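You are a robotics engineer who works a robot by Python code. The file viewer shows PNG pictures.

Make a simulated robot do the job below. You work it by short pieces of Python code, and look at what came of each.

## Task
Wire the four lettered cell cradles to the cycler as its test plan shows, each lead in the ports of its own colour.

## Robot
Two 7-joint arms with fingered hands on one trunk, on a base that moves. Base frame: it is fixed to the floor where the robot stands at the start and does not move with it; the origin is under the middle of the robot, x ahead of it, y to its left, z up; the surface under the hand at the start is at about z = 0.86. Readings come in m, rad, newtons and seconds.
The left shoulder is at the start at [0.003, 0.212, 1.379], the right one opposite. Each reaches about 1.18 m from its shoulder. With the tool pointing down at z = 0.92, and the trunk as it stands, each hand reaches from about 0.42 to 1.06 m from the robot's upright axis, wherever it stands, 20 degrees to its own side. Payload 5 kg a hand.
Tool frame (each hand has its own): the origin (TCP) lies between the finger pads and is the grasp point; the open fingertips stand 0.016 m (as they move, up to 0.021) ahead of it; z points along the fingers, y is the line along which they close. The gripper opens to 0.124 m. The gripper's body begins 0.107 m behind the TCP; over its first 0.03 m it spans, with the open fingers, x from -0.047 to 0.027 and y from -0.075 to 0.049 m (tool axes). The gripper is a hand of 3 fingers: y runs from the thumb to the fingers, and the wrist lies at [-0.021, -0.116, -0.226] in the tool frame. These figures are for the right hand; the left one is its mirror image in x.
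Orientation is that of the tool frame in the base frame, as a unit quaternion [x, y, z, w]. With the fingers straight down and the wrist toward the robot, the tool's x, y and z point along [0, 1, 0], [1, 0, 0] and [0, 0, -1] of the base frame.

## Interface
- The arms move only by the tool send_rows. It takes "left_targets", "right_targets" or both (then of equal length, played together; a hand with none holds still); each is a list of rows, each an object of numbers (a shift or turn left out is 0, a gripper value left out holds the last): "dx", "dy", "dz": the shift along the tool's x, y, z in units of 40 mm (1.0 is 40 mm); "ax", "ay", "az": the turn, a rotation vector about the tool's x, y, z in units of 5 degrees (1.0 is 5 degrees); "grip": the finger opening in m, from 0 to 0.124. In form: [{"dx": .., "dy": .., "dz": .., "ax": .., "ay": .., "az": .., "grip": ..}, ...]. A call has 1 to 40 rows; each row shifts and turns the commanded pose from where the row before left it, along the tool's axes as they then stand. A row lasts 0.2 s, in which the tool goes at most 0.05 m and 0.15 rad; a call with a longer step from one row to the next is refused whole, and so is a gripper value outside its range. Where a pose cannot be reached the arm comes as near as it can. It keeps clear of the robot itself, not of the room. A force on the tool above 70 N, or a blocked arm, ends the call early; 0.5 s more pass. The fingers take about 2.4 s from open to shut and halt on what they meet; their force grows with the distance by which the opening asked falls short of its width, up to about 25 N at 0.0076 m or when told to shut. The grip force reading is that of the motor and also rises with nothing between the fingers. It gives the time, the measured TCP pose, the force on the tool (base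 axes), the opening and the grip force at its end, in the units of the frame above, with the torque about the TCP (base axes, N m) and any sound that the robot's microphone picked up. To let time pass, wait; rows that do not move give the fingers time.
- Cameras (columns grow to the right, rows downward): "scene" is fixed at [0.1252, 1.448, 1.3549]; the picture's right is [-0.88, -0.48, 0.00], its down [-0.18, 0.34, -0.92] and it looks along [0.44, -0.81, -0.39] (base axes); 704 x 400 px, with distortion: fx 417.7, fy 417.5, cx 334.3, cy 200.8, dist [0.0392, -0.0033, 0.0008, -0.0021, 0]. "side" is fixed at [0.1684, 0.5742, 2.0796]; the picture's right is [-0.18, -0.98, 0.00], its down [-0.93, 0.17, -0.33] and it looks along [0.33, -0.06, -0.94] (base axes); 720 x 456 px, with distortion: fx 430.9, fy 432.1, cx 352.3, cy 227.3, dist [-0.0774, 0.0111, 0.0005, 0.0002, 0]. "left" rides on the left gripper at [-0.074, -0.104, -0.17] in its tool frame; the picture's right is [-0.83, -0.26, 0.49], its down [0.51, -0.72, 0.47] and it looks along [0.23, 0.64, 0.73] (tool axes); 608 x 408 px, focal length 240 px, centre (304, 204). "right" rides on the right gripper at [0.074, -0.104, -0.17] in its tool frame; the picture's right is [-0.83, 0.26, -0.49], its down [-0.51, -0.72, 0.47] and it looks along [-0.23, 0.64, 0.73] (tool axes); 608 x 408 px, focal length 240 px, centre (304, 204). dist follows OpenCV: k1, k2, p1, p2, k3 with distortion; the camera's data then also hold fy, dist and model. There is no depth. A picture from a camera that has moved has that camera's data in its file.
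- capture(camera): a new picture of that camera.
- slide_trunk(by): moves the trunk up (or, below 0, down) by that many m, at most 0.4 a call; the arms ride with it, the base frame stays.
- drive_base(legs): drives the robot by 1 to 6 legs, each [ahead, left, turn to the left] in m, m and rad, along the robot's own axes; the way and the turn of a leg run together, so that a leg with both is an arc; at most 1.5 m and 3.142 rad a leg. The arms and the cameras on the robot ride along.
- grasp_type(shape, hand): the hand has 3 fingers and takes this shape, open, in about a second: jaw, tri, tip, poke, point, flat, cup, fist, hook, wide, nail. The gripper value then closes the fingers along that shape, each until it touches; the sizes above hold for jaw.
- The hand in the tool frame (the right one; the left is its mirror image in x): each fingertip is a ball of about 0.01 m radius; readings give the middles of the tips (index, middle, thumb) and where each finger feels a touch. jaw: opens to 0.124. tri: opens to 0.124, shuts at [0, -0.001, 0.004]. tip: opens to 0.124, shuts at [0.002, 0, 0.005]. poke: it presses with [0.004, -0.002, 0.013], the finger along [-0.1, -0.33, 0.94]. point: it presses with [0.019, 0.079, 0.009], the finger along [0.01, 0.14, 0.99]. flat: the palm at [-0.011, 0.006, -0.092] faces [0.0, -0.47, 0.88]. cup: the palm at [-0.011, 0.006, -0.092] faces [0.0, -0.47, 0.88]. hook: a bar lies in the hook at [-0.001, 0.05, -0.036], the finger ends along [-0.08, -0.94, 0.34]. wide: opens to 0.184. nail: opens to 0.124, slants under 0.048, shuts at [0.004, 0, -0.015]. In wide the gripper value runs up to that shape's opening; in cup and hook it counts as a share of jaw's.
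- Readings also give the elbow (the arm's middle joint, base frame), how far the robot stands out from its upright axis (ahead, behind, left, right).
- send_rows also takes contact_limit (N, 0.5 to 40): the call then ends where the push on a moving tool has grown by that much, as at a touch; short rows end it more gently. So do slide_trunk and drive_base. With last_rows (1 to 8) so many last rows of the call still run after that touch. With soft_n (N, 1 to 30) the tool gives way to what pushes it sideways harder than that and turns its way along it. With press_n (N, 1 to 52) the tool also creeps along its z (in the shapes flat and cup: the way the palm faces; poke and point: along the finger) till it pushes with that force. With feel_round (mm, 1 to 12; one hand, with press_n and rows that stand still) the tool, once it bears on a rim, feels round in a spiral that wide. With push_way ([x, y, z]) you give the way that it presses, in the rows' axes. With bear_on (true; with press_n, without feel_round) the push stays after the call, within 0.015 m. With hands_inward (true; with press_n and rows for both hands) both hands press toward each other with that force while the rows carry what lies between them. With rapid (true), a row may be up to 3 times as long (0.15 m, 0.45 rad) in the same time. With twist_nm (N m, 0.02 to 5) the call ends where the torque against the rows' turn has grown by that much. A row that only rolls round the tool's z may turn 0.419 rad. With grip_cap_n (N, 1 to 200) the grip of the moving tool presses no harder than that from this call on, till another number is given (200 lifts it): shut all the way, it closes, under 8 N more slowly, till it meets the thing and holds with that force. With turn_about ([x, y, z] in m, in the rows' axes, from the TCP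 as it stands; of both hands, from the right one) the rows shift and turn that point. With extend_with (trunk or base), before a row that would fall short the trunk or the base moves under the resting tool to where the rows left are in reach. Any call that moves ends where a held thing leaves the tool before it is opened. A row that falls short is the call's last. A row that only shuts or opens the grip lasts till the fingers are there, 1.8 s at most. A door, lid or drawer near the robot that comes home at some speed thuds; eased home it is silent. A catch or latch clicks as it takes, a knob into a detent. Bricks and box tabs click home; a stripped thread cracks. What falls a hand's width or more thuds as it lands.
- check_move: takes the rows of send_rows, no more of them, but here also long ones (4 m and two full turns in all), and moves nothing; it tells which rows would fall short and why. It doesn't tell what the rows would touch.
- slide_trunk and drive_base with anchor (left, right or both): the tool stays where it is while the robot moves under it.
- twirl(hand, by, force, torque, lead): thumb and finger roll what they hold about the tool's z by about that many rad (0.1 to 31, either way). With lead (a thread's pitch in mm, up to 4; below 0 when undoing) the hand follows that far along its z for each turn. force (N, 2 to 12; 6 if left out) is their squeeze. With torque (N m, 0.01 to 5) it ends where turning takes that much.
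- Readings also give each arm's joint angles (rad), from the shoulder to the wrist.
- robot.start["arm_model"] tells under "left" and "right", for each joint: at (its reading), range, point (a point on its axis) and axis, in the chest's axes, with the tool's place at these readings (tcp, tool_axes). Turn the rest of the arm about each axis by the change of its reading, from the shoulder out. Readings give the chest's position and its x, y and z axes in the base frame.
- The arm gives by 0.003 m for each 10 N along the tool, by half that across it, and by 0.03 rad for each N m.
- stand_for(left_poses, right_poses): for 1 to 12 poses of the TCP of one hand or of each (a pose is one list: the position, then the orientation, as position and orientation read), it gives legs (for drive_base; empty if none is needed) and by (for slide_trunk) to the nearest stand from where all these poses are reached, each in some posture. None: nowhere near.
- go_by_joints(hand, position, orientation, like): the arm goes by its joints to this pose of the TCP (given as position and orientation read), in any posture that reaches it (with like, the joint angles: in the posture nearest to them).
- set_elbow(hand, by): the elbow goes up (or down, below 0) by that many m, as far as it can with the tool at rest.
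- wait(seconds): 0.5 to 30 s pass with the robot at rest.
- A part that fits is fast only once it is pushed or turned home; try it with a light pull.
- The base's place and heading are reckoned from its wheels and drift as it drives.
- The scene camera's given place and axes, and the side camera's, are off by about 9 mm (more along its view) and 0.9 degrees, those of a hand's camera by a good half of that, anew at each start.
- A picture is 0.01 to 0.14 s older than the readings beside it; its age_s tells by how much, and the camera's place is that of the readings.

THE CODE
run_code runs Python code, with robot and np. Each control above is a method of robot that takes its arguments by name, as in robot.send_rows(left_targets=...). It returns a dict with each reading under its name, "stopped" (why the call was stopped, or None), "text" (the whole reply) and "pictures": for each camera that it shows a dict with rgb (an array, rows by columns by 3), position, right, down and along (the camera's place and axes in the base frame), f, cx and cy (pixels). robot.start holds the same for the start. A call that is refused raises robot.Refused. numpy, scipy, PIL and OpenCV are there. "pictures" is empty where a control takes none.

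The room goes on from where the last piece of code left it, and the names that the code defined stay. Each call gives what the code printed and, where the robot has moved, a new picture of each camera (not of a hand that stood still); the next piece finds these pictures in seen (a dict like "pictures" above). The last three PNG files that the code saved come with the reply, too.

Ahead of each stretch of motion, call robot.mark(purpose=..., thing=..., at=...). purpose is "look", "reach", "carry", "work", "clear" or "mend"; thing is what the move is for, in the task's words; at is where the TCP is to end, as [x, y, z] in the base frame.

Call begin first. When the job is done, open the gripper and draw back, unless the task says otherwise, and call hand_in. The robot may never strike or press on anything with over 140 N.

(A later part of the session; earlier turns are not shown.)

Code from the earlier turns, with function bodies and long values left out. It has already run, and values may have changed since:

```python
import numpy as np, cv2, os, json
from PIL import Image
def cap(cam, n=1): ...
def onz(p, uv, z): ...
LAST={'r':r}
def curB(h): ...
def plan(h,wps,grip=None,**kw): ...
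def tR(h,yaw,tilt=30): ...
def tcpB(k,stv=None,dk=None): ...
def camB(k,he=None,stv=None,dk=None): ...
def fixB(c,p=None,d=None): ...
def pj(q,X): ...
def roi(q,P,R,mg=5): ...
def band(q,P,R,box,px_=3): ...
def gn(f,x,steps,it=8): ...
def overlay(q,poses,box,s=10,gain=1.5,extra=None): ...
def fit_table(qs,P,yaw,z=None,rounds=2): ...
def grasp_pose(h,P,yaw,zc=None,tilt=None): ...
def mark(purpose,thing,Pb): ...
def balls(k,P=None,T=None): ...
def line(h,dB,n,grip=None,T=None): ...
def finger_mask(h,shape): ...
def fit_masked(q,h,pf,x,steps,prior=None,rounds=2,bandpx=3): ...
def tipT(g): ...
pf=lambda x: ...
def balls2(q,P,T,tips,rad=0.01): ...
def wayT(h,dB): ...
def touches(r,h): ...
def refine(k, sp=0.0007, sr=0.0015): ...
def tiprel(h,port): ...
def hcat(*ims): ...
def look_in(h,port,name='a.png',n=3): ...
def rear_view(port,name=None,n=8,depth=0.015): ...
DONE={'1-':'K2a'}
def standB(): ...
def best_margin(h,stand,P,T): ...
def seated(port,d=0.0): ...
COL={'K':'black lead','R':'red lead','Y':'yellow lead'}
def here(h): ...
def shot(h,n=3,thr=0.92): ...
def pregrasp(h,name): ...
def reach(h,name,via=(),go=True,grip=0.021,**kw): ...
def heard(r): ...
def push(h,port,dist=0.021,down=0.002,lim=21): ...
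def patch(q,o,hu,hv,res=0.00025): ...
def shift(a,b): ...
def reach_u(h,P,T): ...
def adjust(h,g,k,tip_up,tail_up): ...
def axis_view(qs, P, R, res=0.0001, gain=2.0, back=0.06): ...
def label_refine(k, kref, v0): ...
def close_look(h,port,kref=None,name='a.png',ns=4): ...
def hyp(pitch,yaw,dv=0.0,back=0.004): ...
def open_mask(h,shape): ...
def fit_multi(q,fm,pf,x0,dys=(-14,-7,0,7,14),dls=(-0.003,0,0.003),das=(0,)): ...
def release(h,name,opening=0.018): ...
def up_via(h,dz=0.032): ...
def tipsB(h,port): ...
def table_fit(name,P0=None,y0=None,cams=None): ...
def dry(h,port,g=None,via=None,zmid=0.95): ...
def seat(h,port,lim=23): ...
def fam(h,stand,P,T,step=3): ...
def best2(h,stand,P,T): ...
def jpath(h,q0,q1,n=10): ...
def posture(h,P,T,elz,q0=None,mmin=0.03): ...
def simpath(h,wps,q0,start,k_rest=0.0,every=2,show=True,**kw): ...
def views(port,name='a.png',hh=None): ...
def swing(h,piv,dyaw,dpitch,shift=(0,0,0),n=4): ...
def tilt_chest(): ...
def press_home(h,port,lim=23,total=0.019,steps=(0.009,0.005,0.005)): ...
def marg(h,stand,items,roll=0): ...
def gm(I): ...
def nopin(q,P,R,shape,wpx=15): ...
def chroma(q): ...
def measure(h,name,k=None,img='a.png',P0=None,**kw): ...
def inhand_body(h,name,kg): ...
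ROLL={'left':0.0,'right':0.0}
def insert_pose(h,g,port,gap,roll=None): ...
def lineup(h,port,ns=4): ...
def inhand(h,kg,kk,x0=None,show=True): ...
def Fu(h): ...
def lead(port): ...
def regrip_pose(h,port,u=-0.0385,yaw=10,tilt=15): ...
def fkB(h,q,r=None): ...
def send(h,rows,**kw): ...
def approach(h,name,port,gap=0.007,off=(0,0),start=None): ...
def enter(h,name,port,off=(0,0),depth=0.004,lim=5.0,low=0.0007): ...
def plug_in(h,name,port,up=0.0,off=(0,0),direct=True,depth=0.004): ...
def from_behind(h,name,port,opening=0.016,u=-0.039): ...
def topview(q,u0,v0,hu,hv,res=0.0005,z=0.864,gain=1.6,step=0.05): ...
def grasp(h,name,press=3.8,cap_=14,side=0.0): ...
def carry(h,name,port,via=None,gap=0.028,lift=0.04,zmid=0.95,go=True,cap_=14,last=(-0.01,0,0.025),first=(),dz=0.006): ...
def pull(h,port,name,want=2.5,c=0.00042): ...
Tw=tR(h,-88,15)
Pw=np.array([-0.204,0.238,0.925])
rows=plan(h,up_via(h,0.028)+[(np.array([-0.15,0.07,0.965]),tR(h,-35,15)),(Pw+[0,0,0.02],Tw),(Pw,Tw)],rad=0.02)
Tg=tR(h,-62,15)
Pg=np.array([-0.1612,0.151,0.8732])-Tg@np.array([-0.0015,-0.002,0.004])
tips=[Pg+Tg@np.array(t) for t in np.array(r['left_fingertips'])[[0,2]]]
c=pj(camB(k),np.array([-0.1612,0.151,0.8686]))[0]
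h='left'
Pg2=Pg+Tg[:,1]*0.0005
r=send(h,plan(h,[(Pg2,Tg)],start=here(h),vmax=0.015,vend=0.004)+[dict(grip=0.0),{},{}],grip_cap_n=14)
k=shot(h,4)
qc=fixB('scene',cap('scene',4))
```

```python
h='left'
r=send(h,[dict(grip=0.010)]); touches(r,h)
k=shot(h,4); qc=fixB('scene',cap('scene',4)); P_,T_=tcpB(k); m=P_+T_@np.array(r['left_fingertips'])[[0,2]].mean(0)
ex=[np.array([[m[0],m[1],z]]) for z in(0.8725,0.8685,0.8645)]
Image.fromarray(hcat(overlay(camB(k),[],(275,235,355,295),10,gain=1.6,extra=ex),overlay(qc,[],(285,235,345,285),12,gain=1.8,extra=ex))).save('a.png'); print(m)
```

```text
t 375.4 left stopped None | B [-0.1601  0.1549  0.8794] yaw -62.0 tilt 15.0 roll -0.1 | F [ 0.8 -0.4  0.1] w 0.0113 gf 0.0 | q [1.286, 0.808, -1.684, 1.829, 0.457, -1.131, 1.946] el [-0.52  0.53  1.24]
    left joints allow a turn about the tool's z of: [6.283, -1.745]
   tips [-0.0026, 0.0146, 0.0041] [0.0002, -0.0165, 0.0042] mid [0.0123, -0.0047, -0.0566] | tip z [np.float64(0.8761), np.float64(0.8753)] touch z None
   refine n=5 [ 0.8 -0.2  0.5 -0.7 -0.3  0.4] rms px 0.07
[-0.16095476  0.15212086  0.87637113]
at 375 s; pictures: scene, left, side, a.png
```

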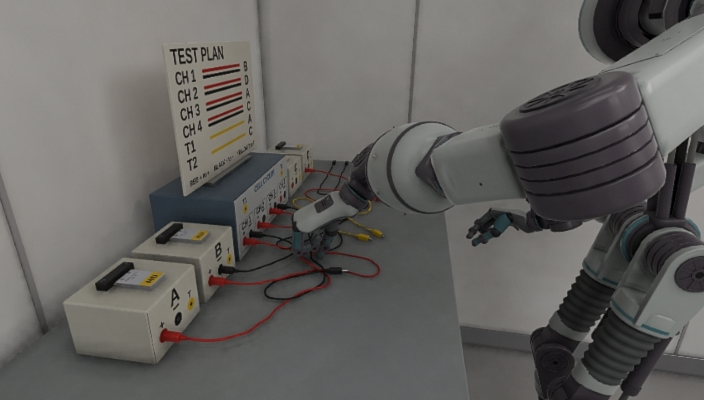

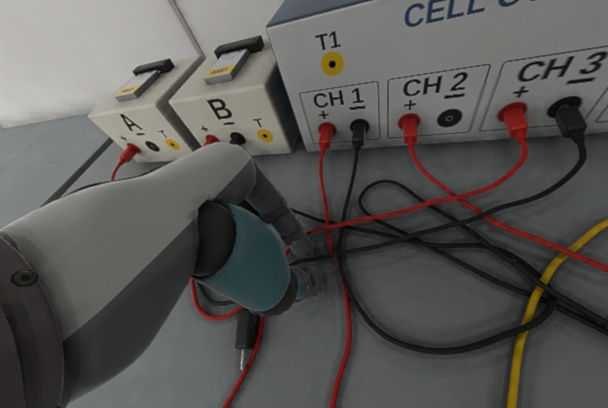

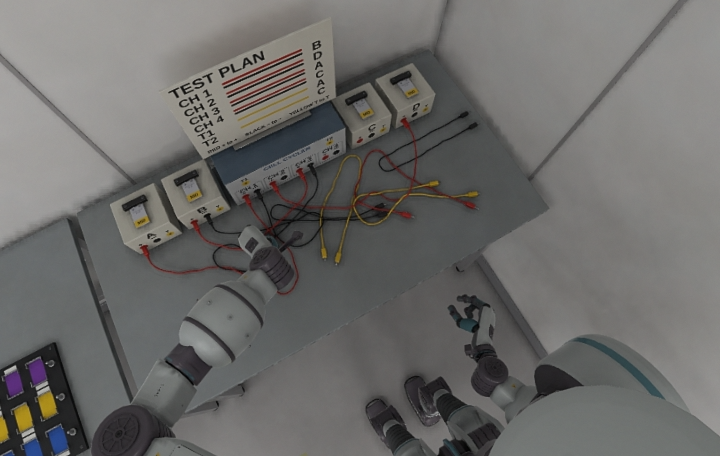

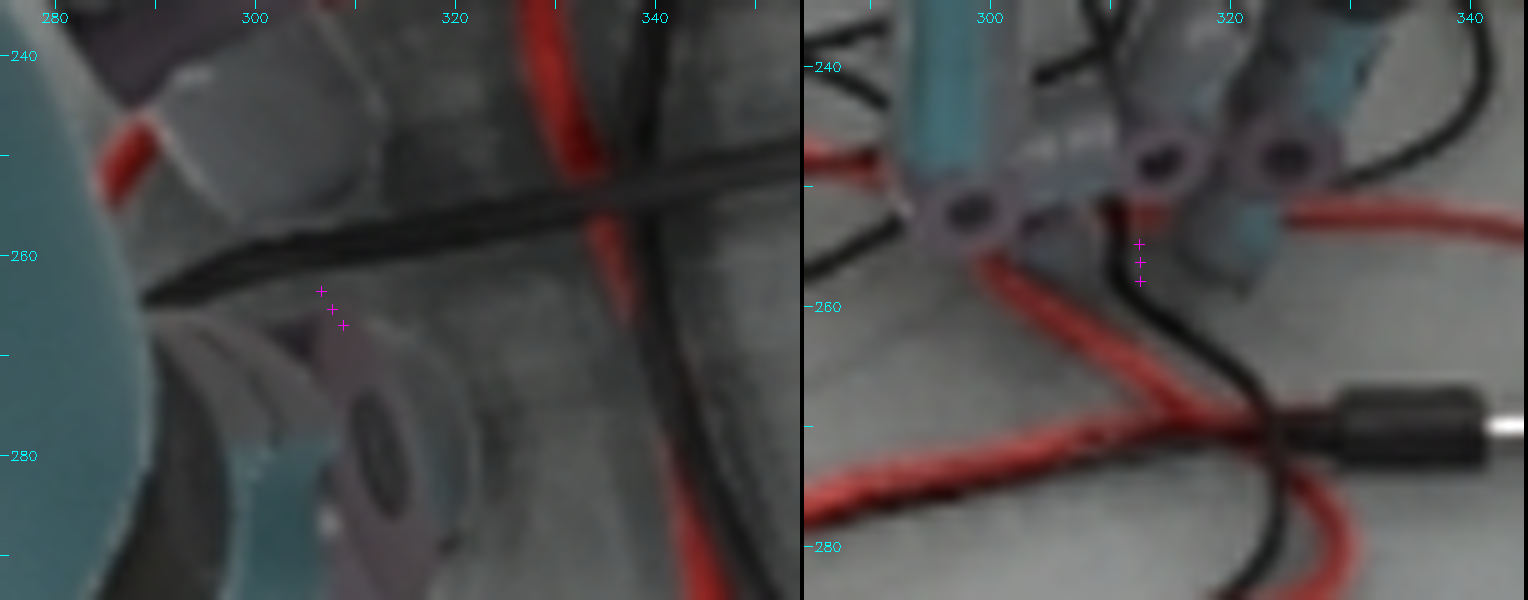

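```python
h='left'
d=curB(h)[1][:,1]*0.0045+np.array([0,0,-0.0042])
r=send(h,line(h,d,2)+[{}]); touches(r,h)
r=send(h,[dict(grip=0.0),{},{}],grip_cap_n=8); touches(r,h)
k=shot(h,4); qc=fixB('scene',cap('scene',4))
Image.fromarray(hcat(overlay(camB(k),[],(275,235,355,295),10,gain=1.6),overlay(qc,[],(285,235,345,285),12,gain=1.8))).save('a.png')
```

```text
t 376.2 left stopped None | B [-0.157   0.1558  0.8778] yaw -62.0 tilt 15.0 roll -0.2 | F [-1.5 -0.7  2.9] w 0.0114 gf 0.0 | q [1.283, 0.805, -1.682, 1.815, 0.461, -1.121, 1.939] el [-0.52  0.52  1.24]
    left_touch: [-, -, [0.0077, -0.0189, 0.015]] / left joints allow a turn about the tool's z of: [6.283, -1.745]
   tips [-0.0026, 0.0146, 0.0041] [0.0002, -0.0165, 0.0042] mid [0.0123, -0.0047, -0.0566] | tip z [np.float64(0.8745), np.float64(0.8738)] touch z [None, None, np.float64(0.8614)]
t 377.8 left stopped None | B [-0.1567  0.1565  0.8777] yaw -62.0 tilt 15.0 roll -0.2 | F [-2.  -0.7  4.6] w 0.0 gf 7.6 | q [1.285, 0.805, -1.682, 1.815, 0.463, -1.122, 1.939] el [-0.52  0.52  1.24]
    left_touch: [-, -, [0.008, -0.0148, 0.0161]] / left joints allow a turn about the tool's z of: [6.283, -1.745]
   tips [-0.0024, 0.0085, 0.0065] [-0.0006, -0.0114, 0.0051] mid [0.0124, -0.0042, -0.0637] | tip z [np.float64(0.872), np.float64(0.873)] touch z [None, None, np.float64(0.8601)]
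   refine n=5 [-0.2 -0.2  0.1 -0.1 -1.2  0.8] rms px 0.06
at 378 s; pictures: scene, left, side, a.png
```

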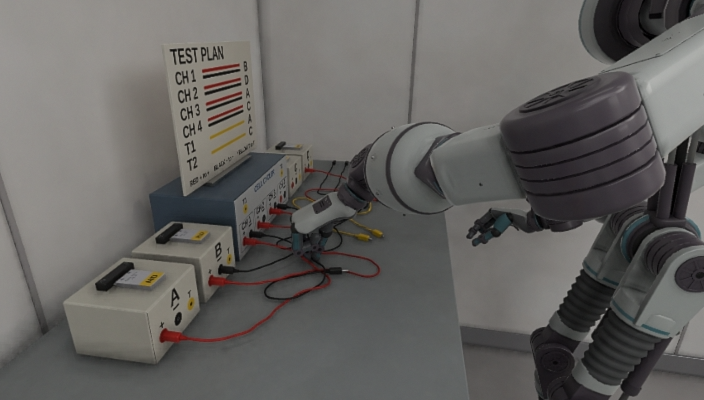

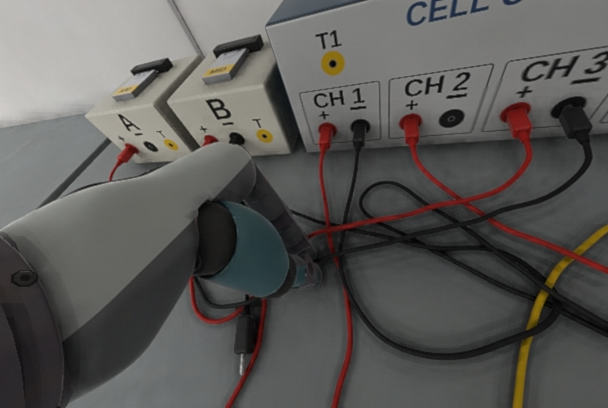

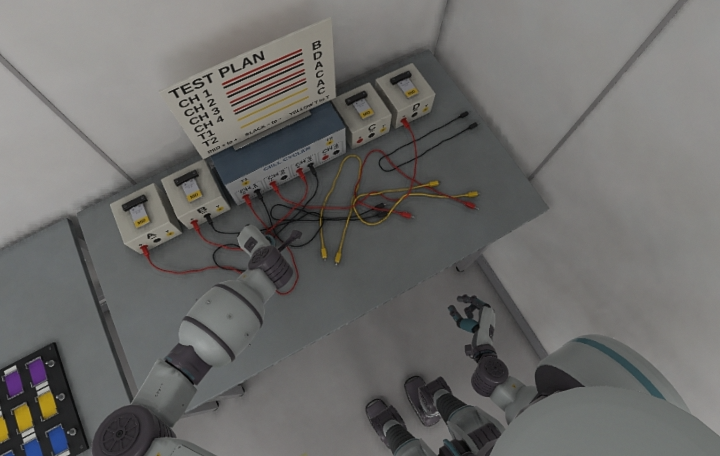

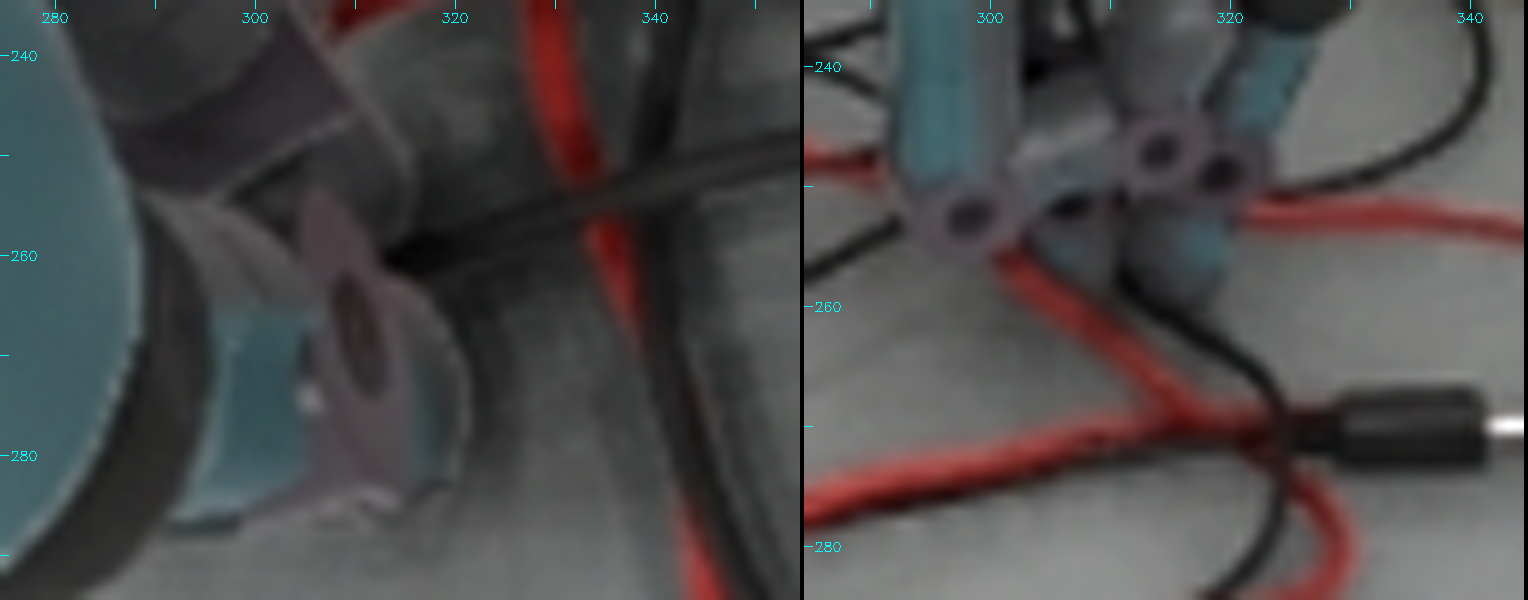

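```python
h='left'
r=send(h,line(h,[0,0,0.001],1,grip=0.010)+[dict(grip=0.010)])
Pc_,Tc_=curB(h); Tn=tR(h,-62,0)
r=send(h,plan(h,[(Pc_+[0,0,0.02],Tc_),(np.array([-0.158,0.153,0.915]),Tn)],vmax=0.02,wmax=0.08,rad=0.01))
r=robot.grasp_type(shape='nail',hand='left'); LAST['r']=r
r=send(h,[dict(grip=0.014)]); touches(r,h)
k=shot(h,4); qc=fixB('scene',cap('scene',4))
Image.fromarray(hcat(overlay(camB(k),[],(250,200,370,300),6,gain=1.6),overlay(qc,[],(275,205,365,285),8,gain=1.8))).save('a.png')
```

```text
t 378.7 left stopped None | B [-0.1568  0.1574  0.8758] yaw -62.0 tilt 15.0 roll -0.1 | F [-0.2  0.5  0.1] w 0.0133 gf 0.0 | q [1.283, 0.805, -1.682, 1.815, 0.457, -1.122, 1.941] el [-0.52  0.52  1.24]
    left_touch: [-, -, [0.0084, -0.0187, 0.0145]] / left joints allow a turn about the tool's z of: [6.283, -1.745]
t 380.5 left stopped None | B [-0.1567  0.1521  0.9152] yaw -61.8 tilt 0.3 roll -0.0 | F [0.4 1.5 0.3] w 0.0104 gf 0.1 | q [1.4, 0.705, -1.714, 1.796, 0.621, -1.393, 1.782] el [-0.48  0.49  1.27]
    left joints allow a turn about the tool's z of: [1.222, -1.571]
t 384.7 left stopped None | B [-0.1567  0.1522  0.9152] yaw -61.8 tilt 0.1 roll 0.0 | F [0.3 0.2 0.1] w 0.0147 gf 0.0 | q [1.401, 0.705, -1.714, 1.794, 0.621, -1.395, 1.78] el [-0.48  0.49  1.27]
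    left joints allow a turn about the tool's z of: [1.222, -1.571]
   tips [-0.0054, 0.0162, -0.0138] [-0.0033, -0.0186, -0.016] mid [0.0135, -0.0036, -0.0577] | tip z [np.float64(0.929), np.float64(0.9312)] touch z None
   refine n=3 [ 0.1 -0.2 -0.3  0.1 -0.3  0.6] rms px 0.04
at 385 s; pictures: scene, left, side, a.png
```

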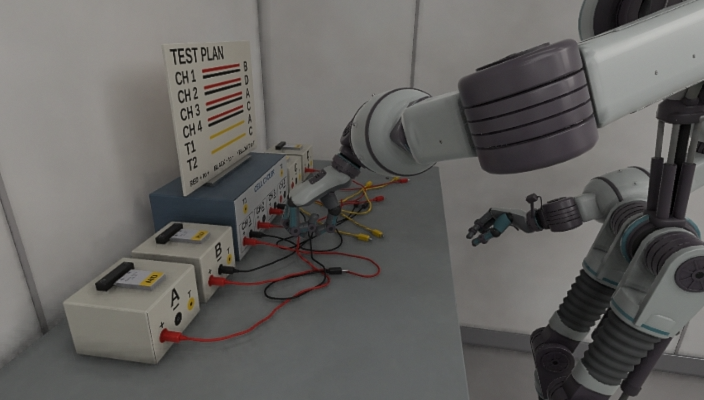

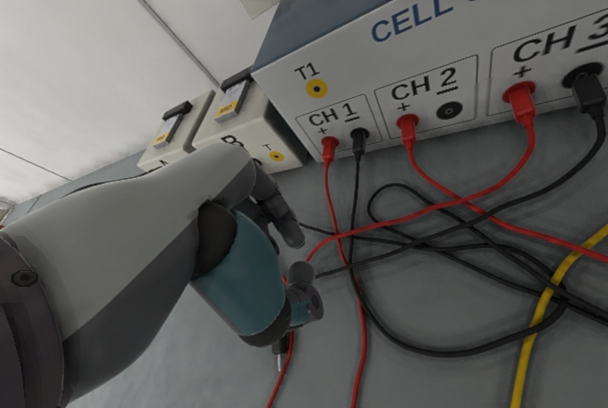

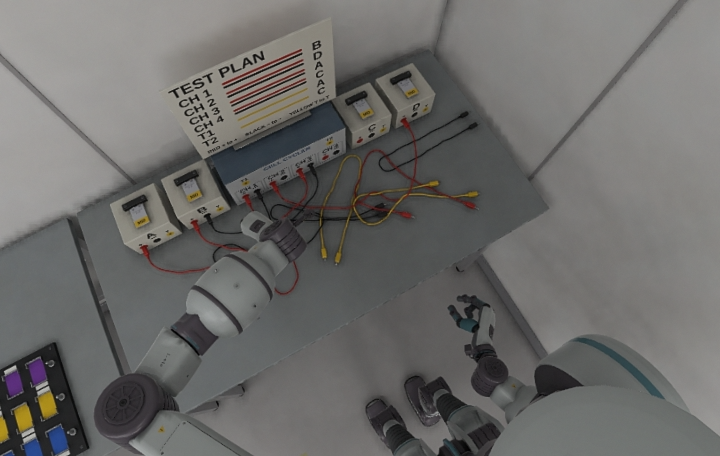

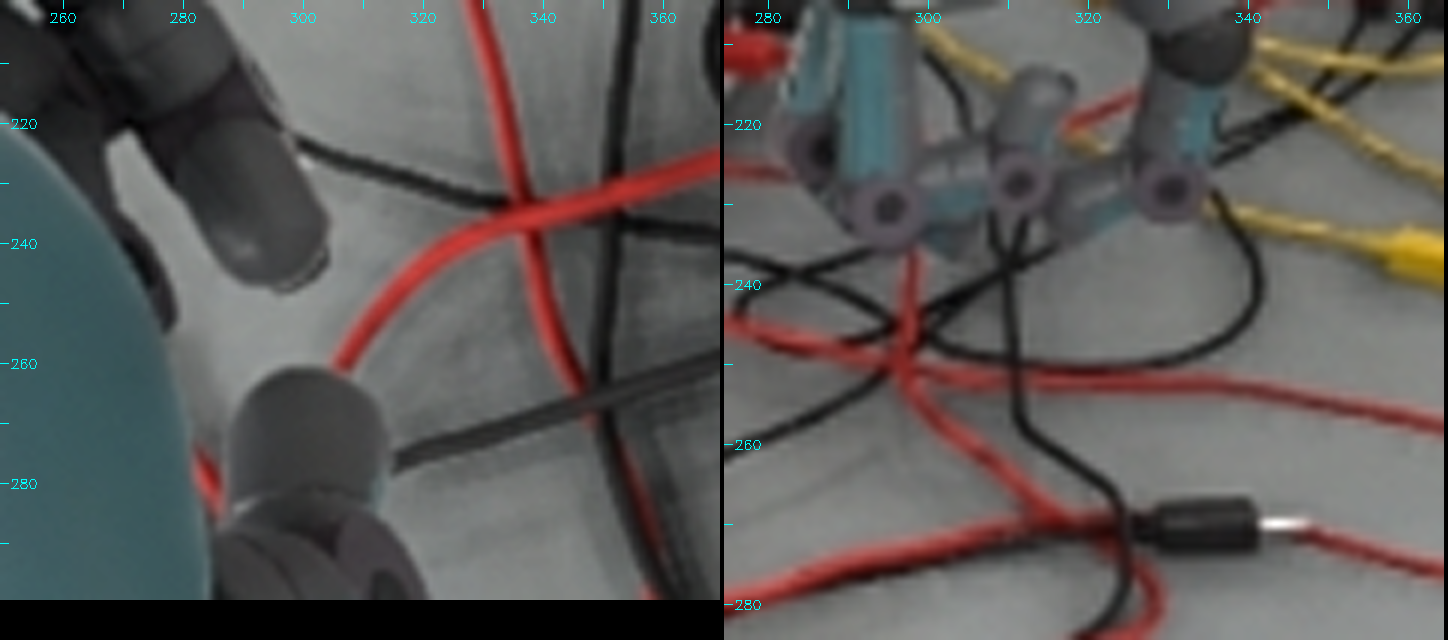

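```python
h='left'
A_=np.array([onz(camB(k),p,0.8692)[0] for p in[(316,276.3),(330,272),(345,267)]]); print(A_.round(4))
for z in(0.866,0.869,0.872): print(z,pj(qc,onz(camB(k),(316,276.3),z)[0]).round(1))
Sp=A_[0]+(A_[0]-A_[1])/np.linalg.norm(A_[0]-A_[1])*0.002
az=np.degrees(np.arctan2(*(A_[1]-A_[0])[[1,0]])); print(Sp,az)
Tn=tR(h,-66,0); m=np.array([-0.0043,-0.0012,-0.015])
Pn=np.r_[Sp[:2],0.875]-Tn@m; print(Pn)
mark('mend',COL['K'],Pn)
r=send(h,plan(h,[(Pn+[0,0,0.02],Tn),(Pn,Tn)],start=here(h),vmax=0.015,vend=0.004,rad=0.008)); touches(r,h)
r=send(h,line(h,[0,0,-0.002],1)+[{}]*4,press_n=3); touches(r,h)
k=shot(h,4); qc=fixB('scene',cap('scene',4))
Image.fromarray(hcat(overlay(camB(k),[],(260,215,360,295),8,gain=1.6),overlay(qc,[],(280,230,350,285),11,gain=1.8))).save('a.png')
```

```text
[[-0.1599  0.1614  0.8692]
 [-0.155   0.1461  0.8692]
 [-0.1495  0.1305  0.8692]]
0.866 [[310.6 259.7]]
0.869 [[311.  258.2]]
0.872 [[311.5 256.7]]
[-0.16051522  0.16332347  0.8692    ] -72.09079507454905
[-0.16116793  0.1677398   0.86      ]
t 386.4 left stopped None | B [-0.1611  0.1683  0.8598] yaw -65.9 tilt 0.3 roll -0.1 | F [-0.4 -0.5  0.4] w 0.0144 gf 0.0 | q [1.353, 0.721, -1.766, 1.749, 0.553, -1.26, 1.758] el [-0.49  0.49  1.25]
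    left joints allow a turn about the tool's z of: [1.047, -1.745]
   tips [-0.0046, 0.0174, -0.0138] [-0.0024, -0.0176, -0.016] mid [0.0135, -0.0036, -0.0577] | tip z [np.float64(0.8736), np.float64(0.8759)] touch z None
t 387.7 left stopped None | B [-0.1602  0.1687  0.8577] yaw -65.9 tilt 0.5 roll 0.1 | F [ 0.1 -0.8  3.8] w 0.0144 gf 0.0 | q [1.347, 0.721, -1.765, 1.745, 0.546, -1.258, 1.759] el [-0.49  0.49  1.25]
    left joints allow a turn about the tool's z of: [1.047, -1.745]
   tips [-0.0044, 0.0171, -0.0156] [-0.0024, -0.0176, -0.016] mid [0.0135, -0.0036, -0.0577] | tip z [np.float64(0.8734), np.float64(0.8737)] touch z None
   refine n=3 [ 0.4  0.2 -0.5 -0.5 -0.8 -0.1] rms px 0.07
at 388 s; pictures: scene, left, side, a.png
```

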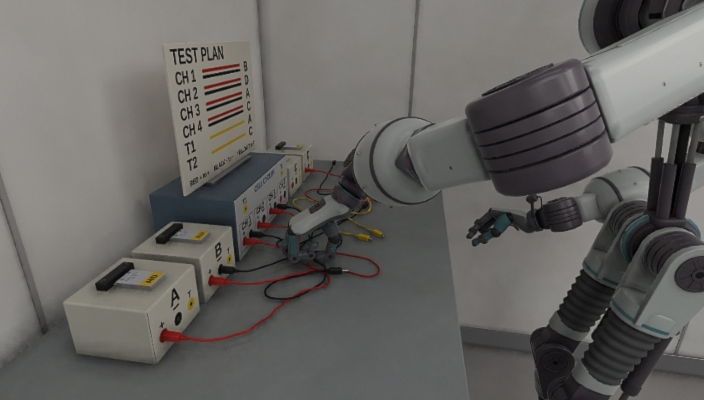

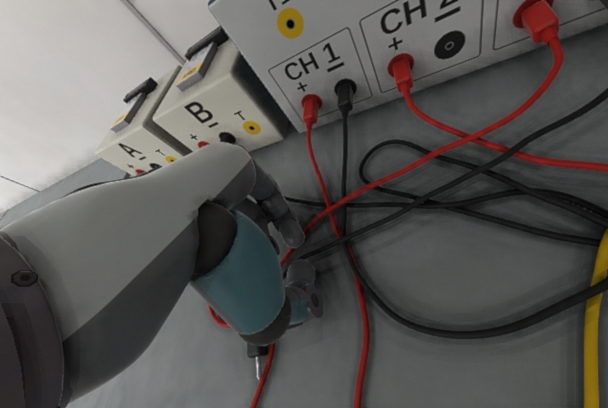

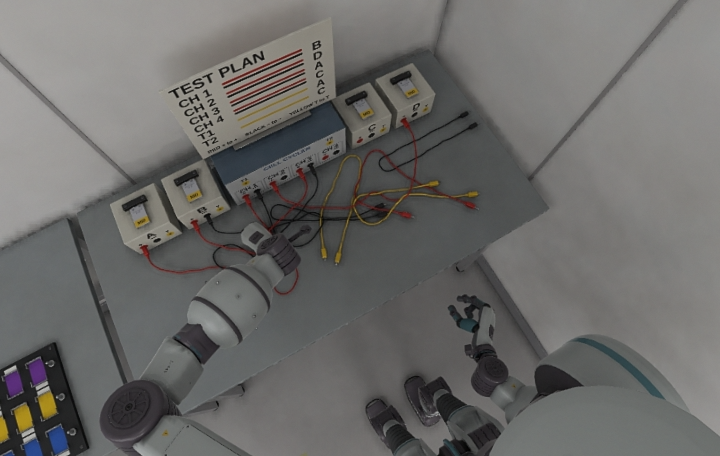

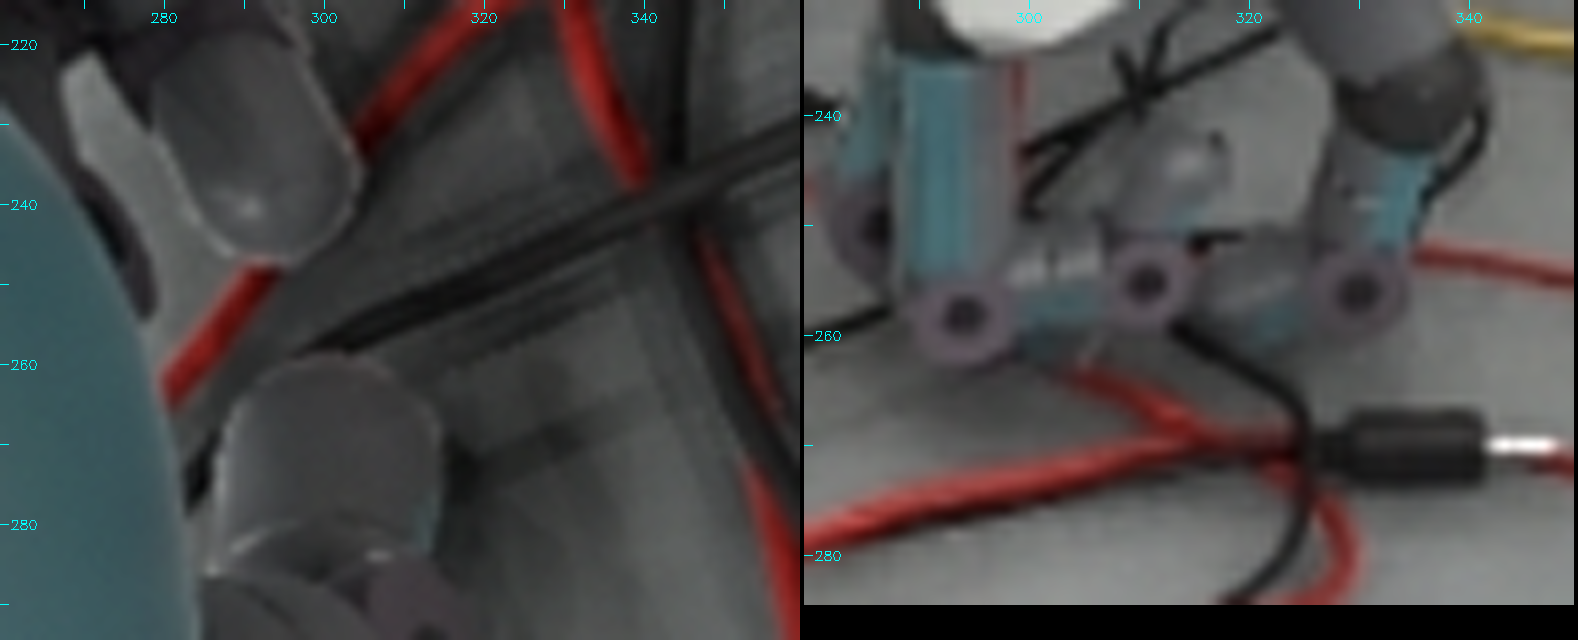

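```python
h='left'
r=send(h,[dict(grip=0.0),{},{}],press_n=3,grip_cap_n=5); touches(r,h)
r=send(h,line(h,[-0.002,-0.001,0.016],2)); touches(r,h)
k=shot(h,4); qc=fixB('scene',cap('scene',4))
Image.fromarray(hcat(overlay(camB(k),[],(260,215,360,295),8,gain=1.6),overlay(qc,[],(280,225,350,285),11,gain=1.8))).save('a.png')
```

```text
t 390.2 left stopped None | B [-0.1603  0.1686  0.8578] yaw -65.9 tilt 0.4 roll -0.1 | F [2.4 1.3 3.1] w 0.0018 gf 4.6 | q [1.347, 0.721, -1.763, 1.745, 0.548, -1.26, 1.758] el [-0.49  0.49  1.25]
    left joints allow a turn about the tool's z of: [1.047, -1.745]
   tips [-0.0062, 0.0139, -0.0143] [-0.0032, -0.0066, -0.0173] mid [0.0131, -0.004, -0.0681] | tip z [np.float64(0.8721), np.float64(0.8751)] touch z None
t 391.0 left stopped None | B [-0.1628  0.1673  0.8711] yaw -65.9 tilt 0.3 roll -0.1 | F [-0.  -0.3  0. ] w 0.0012 gf 4.9 | q [1.358, 0.73, -1.752, 1.768, 0.56, -1.279, 1.749] el [-0.49  0.49  1.25]
    left joints allow a turn about the tool's z of: [1.047, -1.745]
   tips [-0.0062, 0.0139, -0.0143] [-0.0032, -0.0066, -0.0173] mid [0.0131, -0.0039, -0.0699] | tip z [np.float64(0.8854), np.float64(0.8884)] touch z None
   refine n=3 [ 0.2  0.3 -0.4 -0.5 -0.3 -0.3] rms px 0.05
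at 391 s; pictures: scene, left, side, a.png
```

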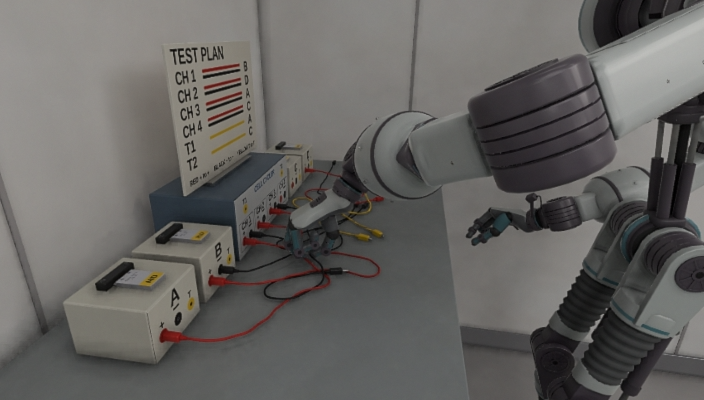

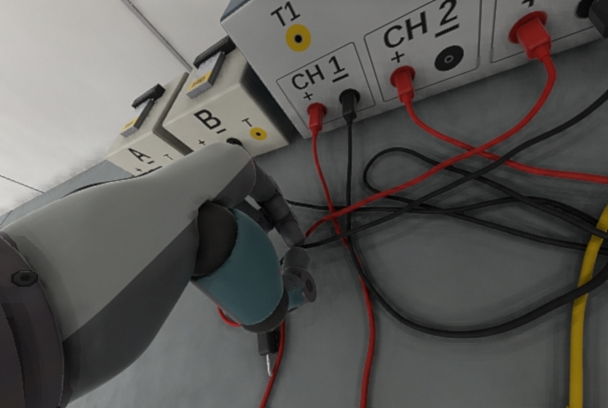

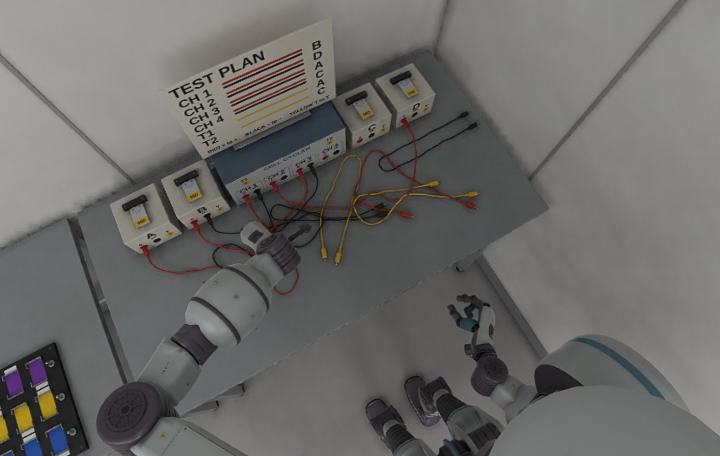

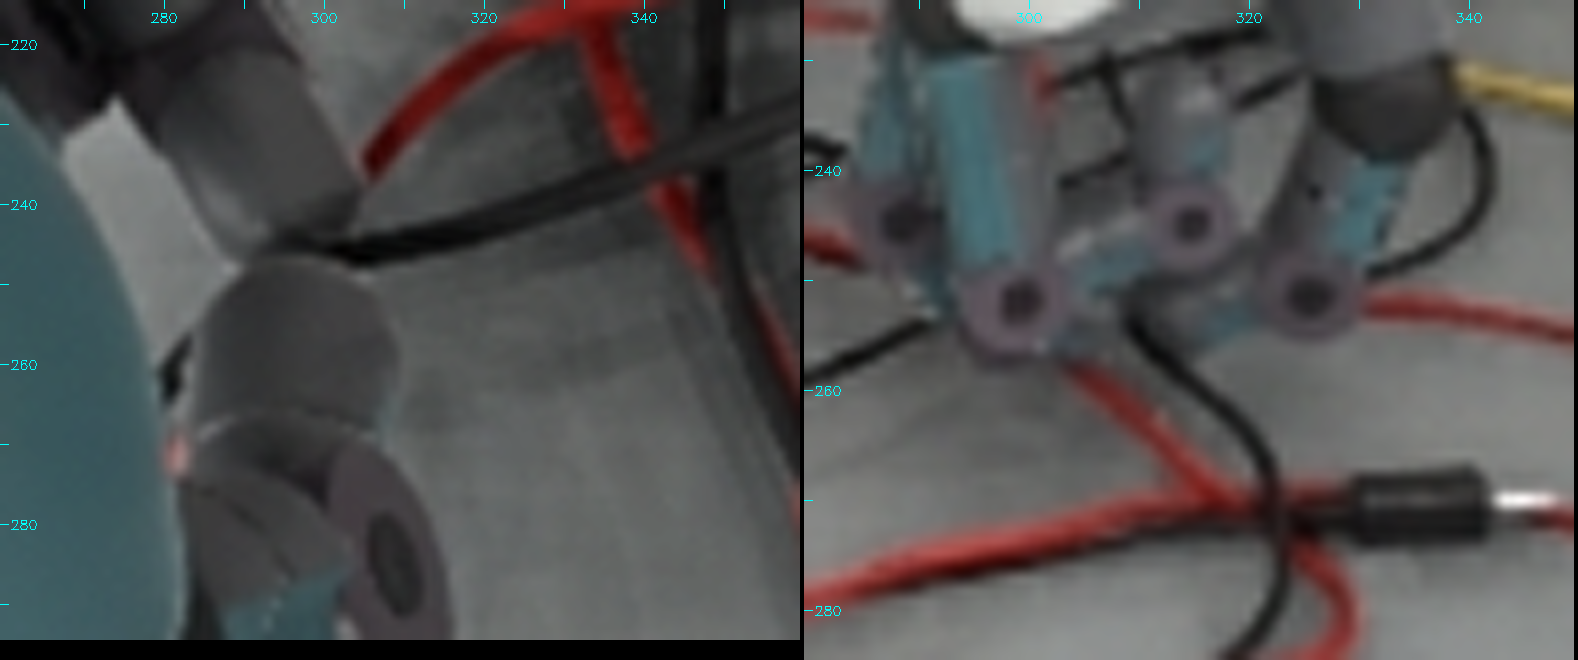

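```python
h='left'
Pc_,Tc_=curB(h); Pe=np.array([-0.283,0.182,0.882])
rows=plan(h,[(Pc_+[-0.012,0,0.022],Tc_),(np.array([-0.24,0.168,0.896]),tR(h,-80,0)),(Pe,tR(h,-90,0))],vmax=0.018,wmax=0.08,rad=0.015)
mark('mend',COL['K'],Pe); r=send(h,rows,grip_cap_n=8); touches(r,h)
k=shot(h,4); qc=fixB('scene',cap('scene',4))
Image.fromarray(hcat(overlay(camB(k),[],(220,150,400,300),4,gain=1.6),overlay(qc,[],(255,225,385,310),7,gain=1.8))).save('a.png')
```

```text
t 393.9 left stopped None | B [-0.2829  0.1835  0.8825] yaw -90.0 tilt -0.1 roll -0.1 | F [ 0.1 -0.4  0.2] w 0.0013 gf 8.1 | q [1.377, 0.963, -1.855, 2.091, 0.433, -1.082, 1.525] el [-0.57  0.58  1.28]
    left joints allow a turn about the tool's z of: [0.873, -1.745] / heard: pop
   tips [-0.0056, 0.013, -0.0161] [-0.0041, -0.0046, -0.0175] mid [0.0133, -0.0012, -0.0711] | tip z [np.float64(0.8986), np.float64(0.9)] touch z None
   refine n=3 [ 0.1 -0.4 -1.4 -0.4 -1.2  0.4] rms px 0.08
at 394 s; pictures: scene, left, side, a.png
```

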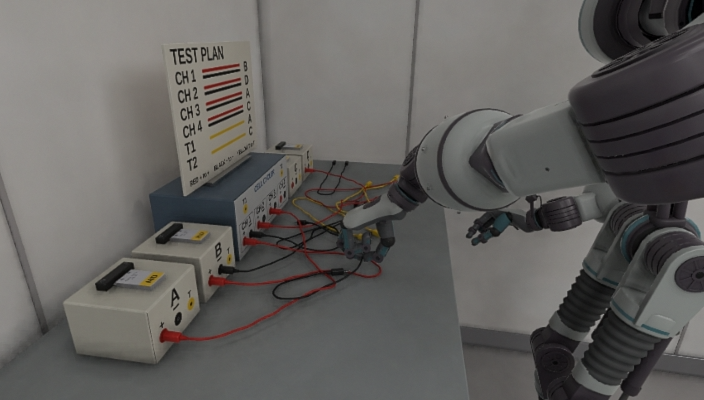

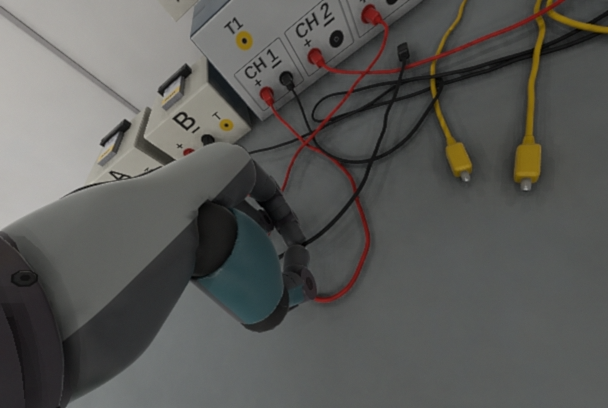

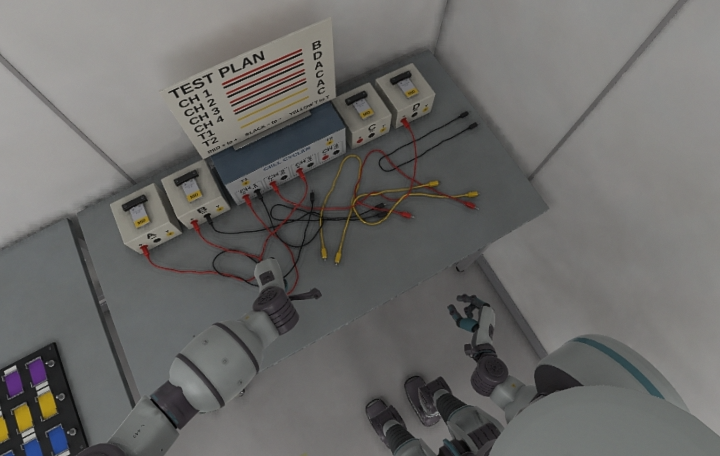

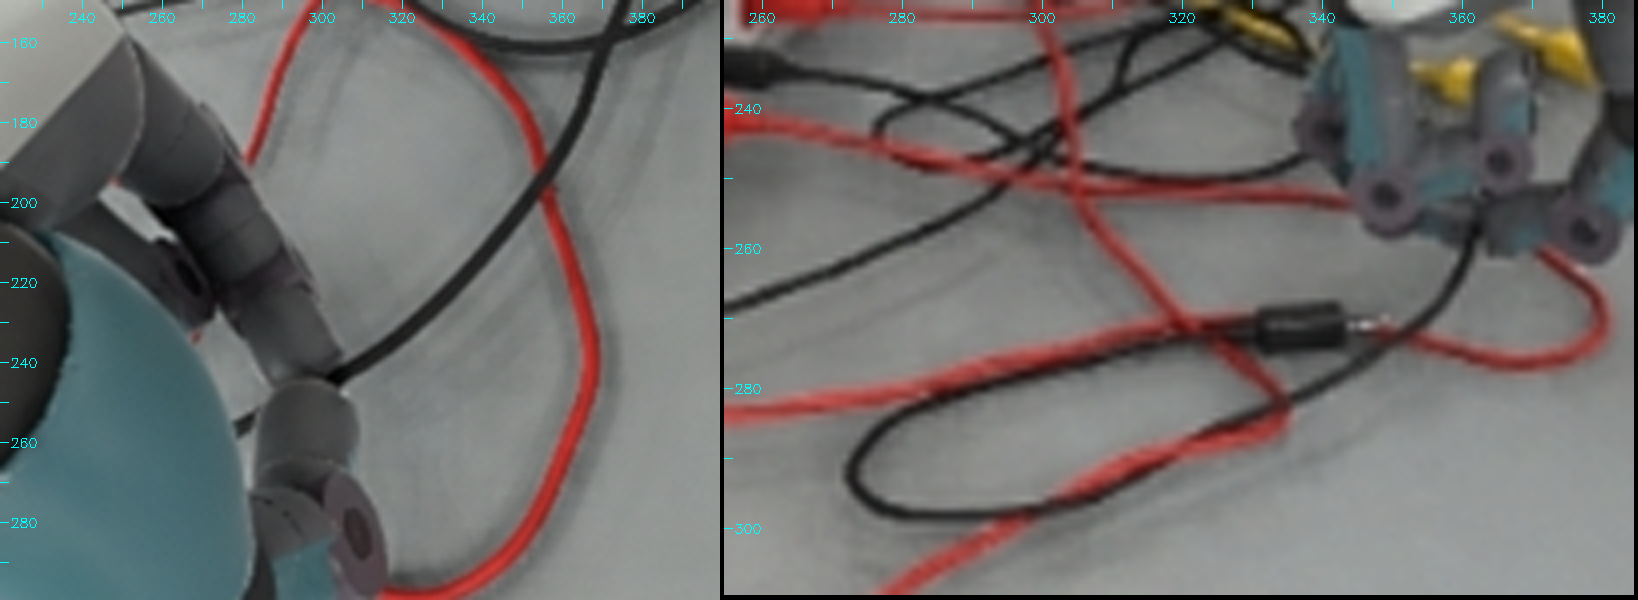

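```python
DONE.pop('3-'); print(DONE)
qs=fixB('side',cap('side',6))
a=topview(camB(k),-0.15,0.05,0.15,0.25,res=0.0004,gain=1.5); b=topview(qs,-0.15,0.05,0.15,0.25,res=0.0004,gain=1.5)
Image.fromarray(a).save('a.png'); Image.fromarray(b).save('b.png')
```

```text
{'1-': 'K2a', 'B-': 'K2b', '1+': 'R2a', 'B+': 'R2b', '2+': 'R3a', 'D+': 'R3b', 'A+': 'R1a', '3+': 'R1b'}
at 394 s; pictures: a.png, b.png
```

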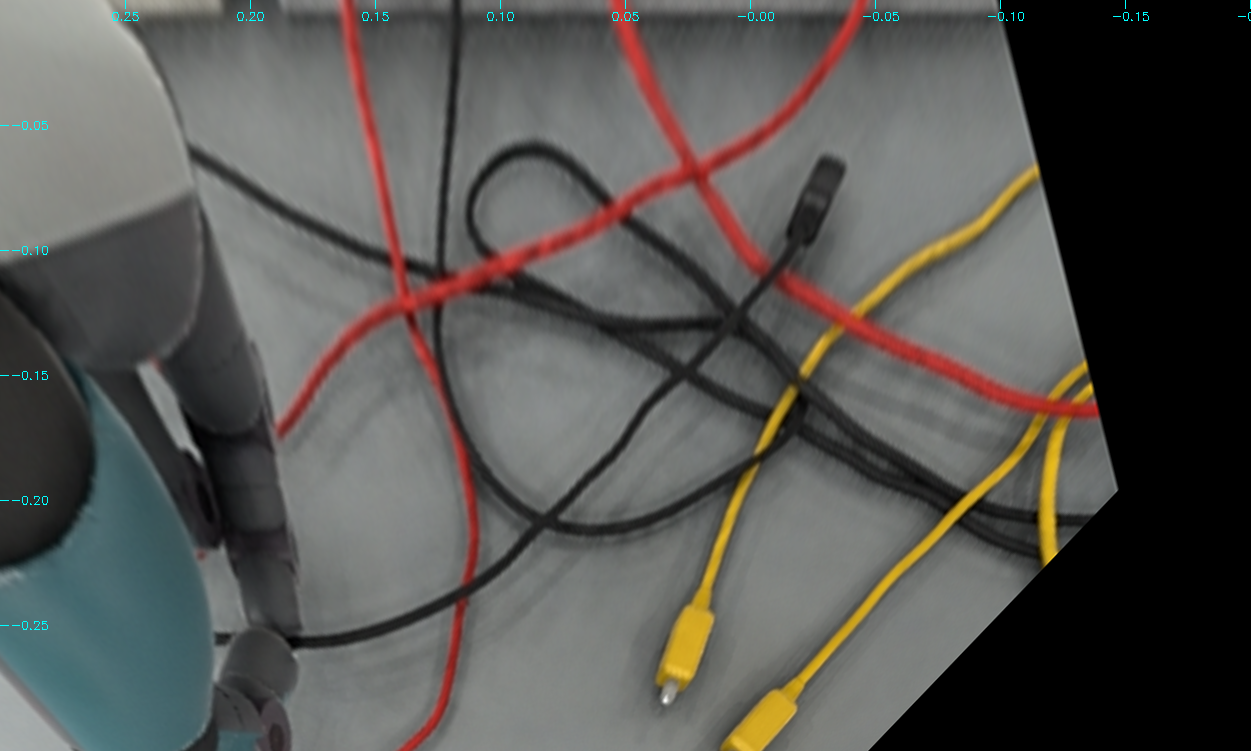

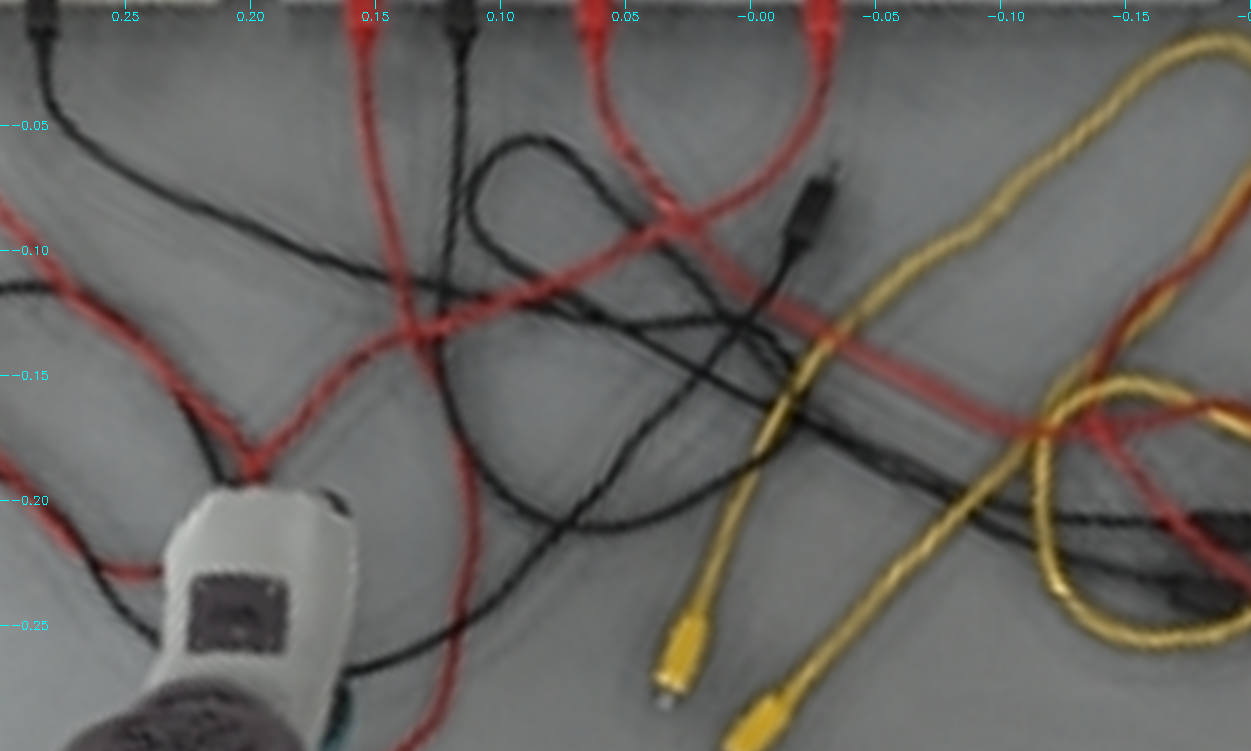

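```python
h='left'
Pc_,Tc_=curB(h)
mark('mend',COL['K'],Pc_+[0,0,-0.016])
r=send(h,line(h,[-0.002,0.003,-0.017],3)+[dict(grip=0.022)]); touches(r,h)
Pc_,Tc_=curB(h); Tw=tR(h,-130,12); Pw=np.array([-0.235,0.20,0.935])
rows=plan(h,[(Pc_+[0,0,0.03],Tc_),(Pw,Tw)],rad=0.012,vmax=0.03)
c=robot.check_move(left_targets=rows); print(c['text'])
mark('reach',COL['K'],[-0.22,0.197,0.877]); r=send(h,rows)
r=robot.grasp_type(shape='tip',hand='left'); LAST['r']=r
k=shot(h,4); qc=fixB('scene',cap('scene',6))
Image.fromarray(topview(camB(k),-0.21,0.2,0.09,0.12,res=0.00025,gain=1.3,step=0.02,z=0.866)).save('a.png')
Image.fromarray(overlay(qc,[],(265,245,385,310),8,gain=1.8)).save('b.png')
```

```text
t 395.7 left stopped None | B [-0.2843  0.1844  0.8668] yaw -90.0 tilt -0.1 roll -0.1 | F [-0.7  0.  -0.5] w 0.023 gf 0.0 | q [1.349, 0.958, -1.855, 2.073, 0.403, -1.07, 1.536] el [-0.57  0.57  1.27]
    left joints allow a turn about the tool's z of: [0.873, -1.745]
   tips [-0.0051, 0.0205, -0.0148] [-0.0032, -0.0221, -0.0157] mid [0.0122, -0.0041, -0.0573] | tip z [np.float64(0.8816), np.float64(0.8825)] touch z None
every row is in reach
left fingertips at the last pose, as now bent (base frame): [[0.507, 0.771, 0.949], [0.493, 0.805, 0.988], [0.467, 0.789, 0.951]]
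t 398.0 left stopped None | B [-0.2357  0.2001  0.9351] yaw -130.2 tilt 11.8 roll -0.2 | F [ 0.8 -1.1 -0.1] w 0.0227 gf 0.1 | q [1.693, 1.004, -2.084, 1.817, 1.639, -0.419, 0.056] el [-0.57  0.59  1.37]
    left joints allow a turn about the tool's z of: [0.0, 0.0]
   refine n=9 [-0.3 -0.1 -0.6 -0.5 -0.4  0.1] rms px 0.05
at 399 s; pictures: scene, left, side, a.png, b.png
```

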